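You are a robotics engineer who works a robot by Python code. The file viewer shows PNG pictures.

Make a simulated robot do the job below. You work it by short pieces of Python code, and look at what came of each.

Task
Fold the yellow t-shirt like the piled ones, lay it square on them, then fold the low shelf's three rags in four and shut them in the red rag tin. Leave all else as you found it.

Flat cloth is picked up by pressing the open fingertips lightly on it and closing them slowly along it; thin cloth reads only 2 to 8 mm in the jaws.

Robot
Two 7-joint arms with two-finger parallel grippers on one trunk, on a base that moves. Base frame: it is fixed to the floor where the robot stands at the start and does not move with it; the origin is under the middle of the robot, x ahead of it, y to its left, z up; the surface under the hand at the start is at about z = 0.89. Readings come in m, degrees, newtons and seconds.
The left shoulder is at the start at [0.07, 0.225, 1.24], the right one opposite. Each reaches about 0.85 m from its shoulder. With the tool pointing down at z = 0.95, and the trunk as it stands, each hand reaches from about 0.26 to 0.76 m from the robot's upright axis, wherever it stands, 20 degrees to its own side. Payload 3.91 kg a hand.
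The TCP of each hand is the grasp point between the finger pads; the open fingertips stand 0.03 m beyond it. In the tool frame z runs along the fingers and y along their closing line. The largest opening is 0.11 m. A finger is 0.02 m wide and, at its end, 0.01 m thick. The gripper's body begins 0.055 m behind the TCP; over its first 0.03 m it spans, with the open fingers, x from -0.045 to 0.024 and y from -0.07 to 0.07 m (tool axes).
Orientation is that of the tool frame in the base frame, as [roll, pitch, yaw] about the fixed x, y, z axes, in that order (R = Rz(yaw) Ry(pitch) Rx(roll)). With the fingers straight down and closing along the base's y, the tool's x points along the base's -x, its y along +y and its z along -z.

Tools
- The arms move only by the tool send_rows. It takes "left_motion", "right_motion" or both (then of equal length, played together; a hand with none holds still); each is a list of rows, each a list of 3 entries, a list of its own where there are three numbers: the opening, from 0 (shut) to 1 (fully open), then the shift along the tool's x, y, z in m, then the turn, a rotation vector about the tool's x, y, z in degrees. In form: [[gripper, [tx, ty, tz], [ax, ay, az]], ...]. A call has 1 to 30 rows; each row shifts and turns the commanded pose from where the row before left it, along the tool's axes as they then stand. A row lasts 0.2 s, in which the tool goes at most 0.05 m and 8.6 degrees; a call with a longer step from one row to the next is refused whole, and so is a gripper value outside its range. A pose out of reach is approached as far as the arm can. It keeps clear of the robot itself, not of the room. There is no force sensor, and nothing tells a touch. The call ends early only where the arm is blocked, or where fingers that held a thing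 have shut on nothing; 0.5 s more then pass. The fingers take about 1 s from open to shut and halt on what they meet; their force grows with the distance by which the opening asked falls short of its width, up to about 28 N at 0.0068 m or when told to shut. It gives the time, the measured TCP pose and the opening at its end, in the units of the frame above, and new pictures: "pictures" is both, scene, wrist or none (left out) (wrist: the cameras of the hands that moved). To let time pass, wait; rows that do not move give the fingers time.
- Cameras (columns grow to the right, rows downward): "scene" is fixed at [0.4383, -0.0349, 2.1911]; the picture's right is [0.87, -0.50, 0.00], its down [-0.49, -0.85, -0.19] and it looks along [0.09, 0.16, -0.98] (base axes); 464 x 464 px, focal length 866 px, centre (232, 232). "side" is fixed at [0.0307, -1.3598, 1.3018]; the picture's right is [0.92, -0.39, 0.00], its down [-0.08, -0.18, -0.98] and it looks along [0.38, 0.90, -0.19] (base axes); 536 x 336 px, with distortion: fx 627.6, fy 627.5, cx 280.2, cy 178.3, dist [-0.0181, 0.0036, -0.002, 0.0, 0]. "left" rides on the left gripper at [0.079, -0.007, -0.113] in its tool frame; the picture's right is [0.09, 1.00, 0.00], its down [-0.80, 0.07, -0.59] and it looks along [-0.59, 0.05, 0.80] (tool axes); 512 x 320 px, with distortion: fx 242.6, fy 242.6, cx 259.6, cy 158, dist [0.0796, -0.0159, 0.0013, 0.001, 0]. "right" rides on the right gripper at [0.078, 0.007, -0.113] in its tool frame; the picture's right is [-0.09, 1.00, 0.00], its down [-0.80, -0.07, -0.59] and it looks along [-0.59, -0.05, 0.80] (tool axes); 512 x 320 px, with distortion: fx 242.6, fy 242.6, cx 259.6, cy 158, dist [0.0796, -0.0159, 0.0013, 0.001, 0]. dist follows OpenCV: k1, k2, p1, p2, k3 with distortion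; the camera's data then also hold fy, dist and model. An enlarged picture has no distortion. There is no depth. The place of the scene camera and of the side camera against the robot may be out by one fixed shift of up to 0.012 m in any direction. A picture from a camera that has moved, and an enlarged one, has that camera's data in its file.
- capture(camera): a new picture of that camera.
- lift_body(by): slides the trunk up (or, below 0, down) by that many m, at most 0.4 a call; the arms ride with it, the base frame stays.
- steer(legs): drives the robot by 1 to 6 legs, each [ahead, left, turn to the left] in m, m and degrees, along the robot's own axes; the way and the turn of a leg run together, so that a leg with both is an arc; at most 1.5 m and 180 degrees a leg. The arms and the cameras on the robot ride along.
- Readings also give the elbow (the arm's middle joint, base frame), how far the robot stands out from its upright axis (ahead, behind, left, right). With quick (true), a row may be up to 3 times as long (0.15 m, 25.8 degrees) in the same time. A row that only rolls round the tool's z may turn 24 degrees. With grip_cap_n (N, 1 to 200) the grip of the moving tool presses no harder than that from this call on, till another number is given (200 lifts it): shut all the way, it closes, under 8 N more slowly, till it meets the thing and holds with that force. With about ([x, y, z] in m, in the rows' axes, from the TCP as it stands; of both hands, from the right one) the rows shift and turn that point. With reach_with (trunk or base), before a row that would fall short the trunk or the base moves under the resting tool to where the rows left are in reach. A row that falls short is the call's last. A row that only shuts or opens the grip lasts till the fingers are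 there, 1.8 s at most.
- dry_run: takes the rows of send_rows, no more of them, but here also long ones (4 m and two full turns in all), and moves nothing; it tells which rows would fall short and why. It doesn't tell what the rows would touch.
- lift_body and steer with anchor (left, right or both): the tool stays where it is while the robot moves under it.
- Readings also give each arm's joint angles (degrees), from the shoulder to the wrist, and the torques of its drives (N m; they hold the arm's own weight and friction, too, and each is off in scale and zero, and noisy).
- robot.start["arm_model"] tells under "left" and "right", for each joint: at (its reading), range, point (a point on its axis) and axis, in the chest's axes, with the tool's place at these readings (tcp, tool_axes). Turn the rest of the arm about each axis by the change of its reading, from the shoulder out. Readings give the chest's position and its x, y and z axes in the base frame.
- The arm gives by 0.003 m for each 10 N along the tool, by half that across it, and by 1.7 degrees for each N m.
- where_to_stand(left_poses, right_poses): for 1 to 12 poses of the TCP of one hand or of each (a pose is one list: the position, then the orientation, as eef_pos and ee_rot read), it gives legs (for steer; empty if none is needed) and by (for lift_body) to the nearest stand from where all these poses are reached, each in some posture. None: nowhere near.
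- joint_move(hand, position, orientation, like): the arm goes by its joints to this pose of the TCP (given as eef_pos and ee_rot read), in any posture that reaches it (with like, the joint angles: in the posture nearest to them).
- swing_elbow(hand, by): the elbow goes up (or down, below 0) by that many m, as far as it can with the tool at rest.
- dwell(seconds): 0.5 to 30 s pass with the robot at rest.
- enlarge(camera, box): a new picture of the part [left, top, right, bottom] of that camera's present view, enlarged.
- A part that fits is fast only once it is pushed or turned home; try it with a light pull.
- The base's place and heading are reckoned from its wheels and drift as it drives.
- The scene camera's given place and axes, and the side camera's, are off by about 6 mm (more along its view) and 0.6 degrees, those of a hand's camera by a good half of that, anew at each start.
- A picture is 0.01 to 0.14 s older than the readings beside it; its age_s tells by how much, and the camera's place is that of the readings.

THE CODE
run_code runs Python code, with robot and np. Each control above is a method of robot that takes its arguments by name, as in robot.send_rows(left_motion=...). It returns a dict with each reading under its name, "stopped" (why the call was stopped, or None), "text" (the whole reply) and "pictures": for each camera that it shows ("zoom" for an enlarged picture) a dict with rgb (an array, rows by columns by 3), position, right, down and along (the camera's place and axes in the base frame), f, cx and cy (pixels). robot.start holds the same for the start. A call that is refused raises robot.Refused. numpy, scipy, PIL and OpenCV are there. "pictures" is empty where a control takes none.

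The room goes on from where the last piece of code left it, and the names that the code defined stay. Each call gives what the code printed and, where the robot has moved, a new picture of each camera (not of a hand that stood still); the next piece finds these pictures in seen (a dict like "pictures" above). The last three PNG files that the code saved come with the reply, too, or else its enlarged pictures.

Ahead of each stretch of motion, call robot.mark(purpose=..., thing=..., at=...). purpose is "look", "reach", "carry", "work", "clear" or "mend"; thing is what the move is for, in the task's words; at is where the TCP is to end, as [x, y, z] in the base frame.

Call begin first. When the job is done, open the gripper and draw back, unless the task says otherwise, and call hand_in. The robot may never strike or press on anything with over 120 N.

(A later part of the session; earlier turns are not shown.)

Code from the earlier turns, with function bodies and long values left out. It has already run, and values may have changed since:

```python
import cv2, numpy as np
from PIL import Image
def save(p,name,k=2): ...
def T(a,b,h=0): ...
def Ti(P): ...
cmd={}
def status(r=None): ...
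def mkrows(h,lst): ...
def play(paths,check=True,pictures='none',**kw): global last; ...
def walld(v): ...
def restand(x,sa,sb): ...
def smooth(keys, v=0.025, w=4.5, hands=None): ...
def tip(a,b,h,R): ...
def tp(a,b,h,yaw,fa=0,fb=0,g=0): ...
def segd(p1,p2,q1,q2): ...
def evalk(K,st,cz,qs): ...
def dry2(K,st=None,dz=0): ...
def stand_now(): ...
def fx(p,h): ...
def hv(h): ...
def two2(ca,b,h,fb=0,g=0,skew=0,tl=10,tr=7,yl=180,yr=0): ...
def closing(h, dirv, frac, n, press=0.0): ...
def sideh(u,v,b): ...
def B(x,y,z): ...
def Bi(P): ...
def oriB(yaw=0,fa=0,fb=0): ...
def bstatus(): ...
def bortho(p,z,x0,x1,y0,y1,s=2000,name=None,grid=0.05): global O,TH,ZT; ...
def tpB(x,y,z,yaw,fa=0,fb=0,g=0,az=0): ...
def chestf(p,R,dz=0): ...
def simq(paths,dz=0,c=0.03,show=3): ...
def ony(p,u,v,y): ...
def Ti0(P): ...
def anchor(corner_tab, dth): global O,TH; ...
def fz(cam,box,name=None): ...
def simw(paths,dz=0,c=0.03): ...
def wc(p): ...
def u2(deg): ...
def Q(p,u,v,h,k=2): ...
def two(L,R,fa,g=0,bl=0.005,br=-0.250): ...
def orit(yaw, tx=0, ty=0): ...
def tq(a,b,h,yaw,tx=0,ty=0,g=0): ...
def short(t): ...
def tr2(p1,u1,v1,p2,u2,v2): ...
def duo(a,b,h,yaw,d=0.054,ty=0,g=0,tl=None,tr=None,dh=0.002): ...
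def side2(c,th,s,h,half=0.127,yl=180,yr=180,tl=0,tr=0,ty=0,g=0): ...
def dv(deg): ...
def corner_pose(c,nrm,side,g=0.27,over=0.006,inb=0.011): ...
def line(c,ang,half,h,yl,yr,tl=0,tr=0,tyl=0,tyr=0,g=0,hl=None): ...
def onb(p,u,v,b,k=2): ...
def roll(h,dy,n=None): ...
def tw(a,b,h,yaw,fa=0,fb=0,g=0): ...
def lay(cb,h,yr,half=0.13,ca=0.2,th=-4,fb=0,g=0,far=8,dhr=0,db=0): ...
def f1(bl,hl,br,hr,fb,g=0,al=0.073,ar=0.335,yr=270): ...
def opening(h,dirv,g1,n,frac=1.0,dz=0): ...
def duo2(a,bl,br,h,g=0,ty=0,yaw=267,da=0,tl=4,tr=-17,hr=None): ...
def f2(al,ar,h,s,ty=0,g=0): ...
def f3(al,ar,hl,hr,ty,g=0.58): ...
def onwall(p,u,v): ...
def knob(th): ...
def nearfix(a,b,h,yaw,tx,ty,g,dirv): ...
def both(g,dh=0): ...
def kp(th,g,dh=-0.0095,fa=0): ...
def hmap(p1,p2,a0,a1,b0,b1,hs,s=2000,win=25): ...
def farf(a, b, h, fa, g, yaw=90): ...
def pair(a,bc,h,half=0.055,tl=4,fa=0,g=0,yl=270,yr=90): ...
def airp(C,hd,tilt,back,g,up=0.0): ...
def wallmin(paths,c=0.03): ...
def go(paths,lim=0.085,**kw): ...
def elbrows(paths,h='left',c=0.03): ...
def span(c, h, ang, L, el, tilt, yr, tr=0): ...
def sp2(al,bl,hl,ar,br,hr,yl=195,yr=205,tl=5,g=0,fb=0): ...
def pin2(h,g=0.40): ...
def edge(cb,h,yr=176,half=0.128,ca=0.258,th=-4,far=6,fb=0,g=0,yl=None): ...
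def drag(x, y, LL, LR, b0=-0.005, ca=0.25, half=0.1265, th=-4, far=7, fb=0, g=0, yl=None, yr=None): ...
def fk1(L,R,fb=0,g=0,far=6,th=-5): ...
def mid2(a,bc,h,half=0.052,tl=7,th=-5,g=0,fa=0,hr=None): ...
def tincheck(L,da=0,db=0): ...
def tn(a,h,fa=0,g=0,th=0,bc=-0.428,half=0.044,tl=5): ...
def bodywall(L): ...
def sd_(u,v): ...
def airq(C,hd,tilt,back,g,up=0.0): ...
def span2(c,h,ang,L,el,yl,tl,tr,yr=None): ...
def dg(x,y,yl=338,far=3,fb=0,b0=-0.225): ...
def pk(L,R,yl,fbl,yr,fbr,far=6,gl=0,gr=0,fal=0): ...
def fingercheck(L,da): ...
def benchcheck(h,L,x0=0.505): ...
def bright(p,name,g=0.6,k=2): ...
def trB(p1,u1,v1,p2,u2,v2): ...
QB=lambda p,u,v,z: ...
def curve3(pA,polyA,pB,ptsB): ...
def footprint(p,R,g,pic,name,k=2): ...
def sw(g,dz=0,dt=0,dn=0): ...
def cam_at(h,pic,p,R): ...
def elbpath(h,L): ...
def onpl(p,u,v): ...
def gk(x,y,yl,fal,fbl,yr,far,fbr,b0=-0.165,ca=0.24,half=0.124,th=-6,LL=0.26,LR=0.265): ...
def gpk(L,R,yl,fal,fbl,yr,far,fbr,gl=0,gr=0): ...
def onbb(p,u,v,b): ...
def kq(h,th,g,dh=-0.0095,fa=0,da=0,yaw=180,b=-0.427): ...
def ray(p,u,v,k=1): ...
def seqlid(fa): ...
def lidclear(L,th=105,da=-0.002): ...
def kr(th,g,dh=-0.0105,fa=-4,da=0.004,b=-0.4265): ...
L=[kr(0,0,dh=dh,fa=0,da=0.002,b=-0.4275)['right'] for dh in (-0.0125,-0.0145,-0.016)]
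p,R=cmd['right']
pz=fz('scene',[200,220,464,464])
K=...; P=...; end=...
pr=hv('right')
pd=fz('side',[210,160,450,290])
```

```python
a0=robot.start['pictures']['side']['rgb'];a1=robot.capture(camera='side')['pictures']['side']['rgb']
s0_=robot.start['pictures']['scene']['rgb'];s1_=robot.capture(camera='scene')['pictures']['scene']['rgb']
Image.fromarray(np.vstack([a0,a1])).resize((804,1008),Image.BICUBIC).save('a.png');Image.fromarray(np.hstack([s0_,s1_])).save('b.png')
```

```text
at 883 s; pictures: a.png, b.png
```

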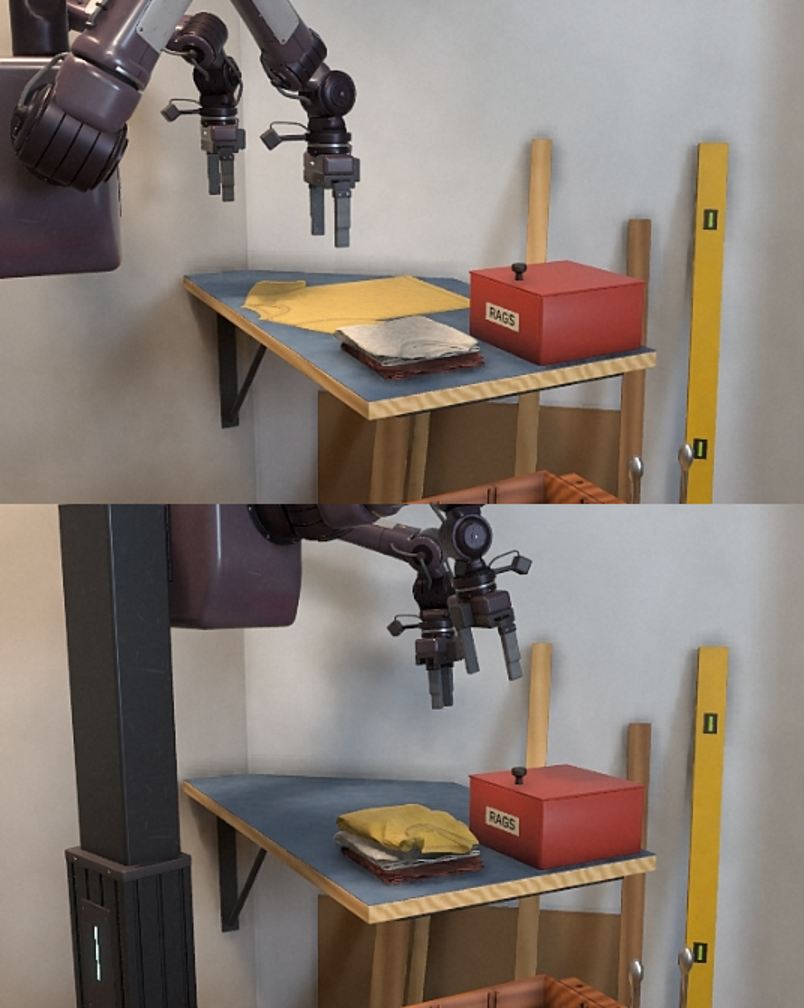

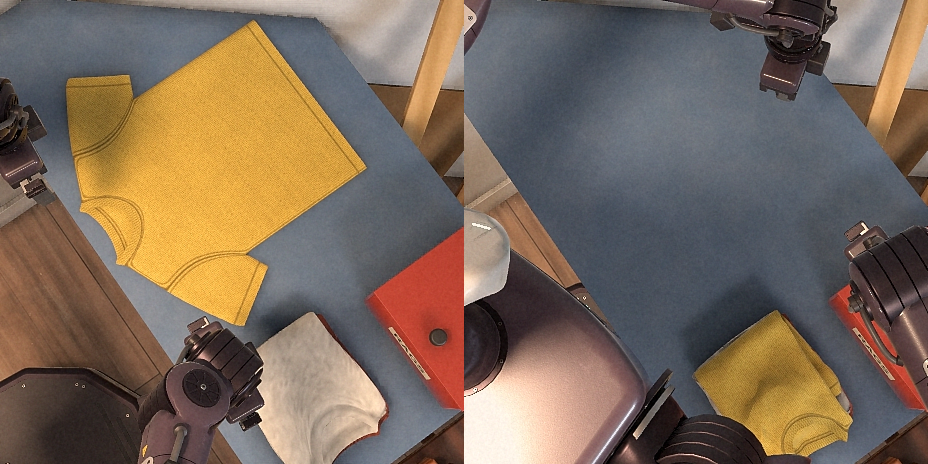

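Request:
hand_in()

```text
Handed in.
```

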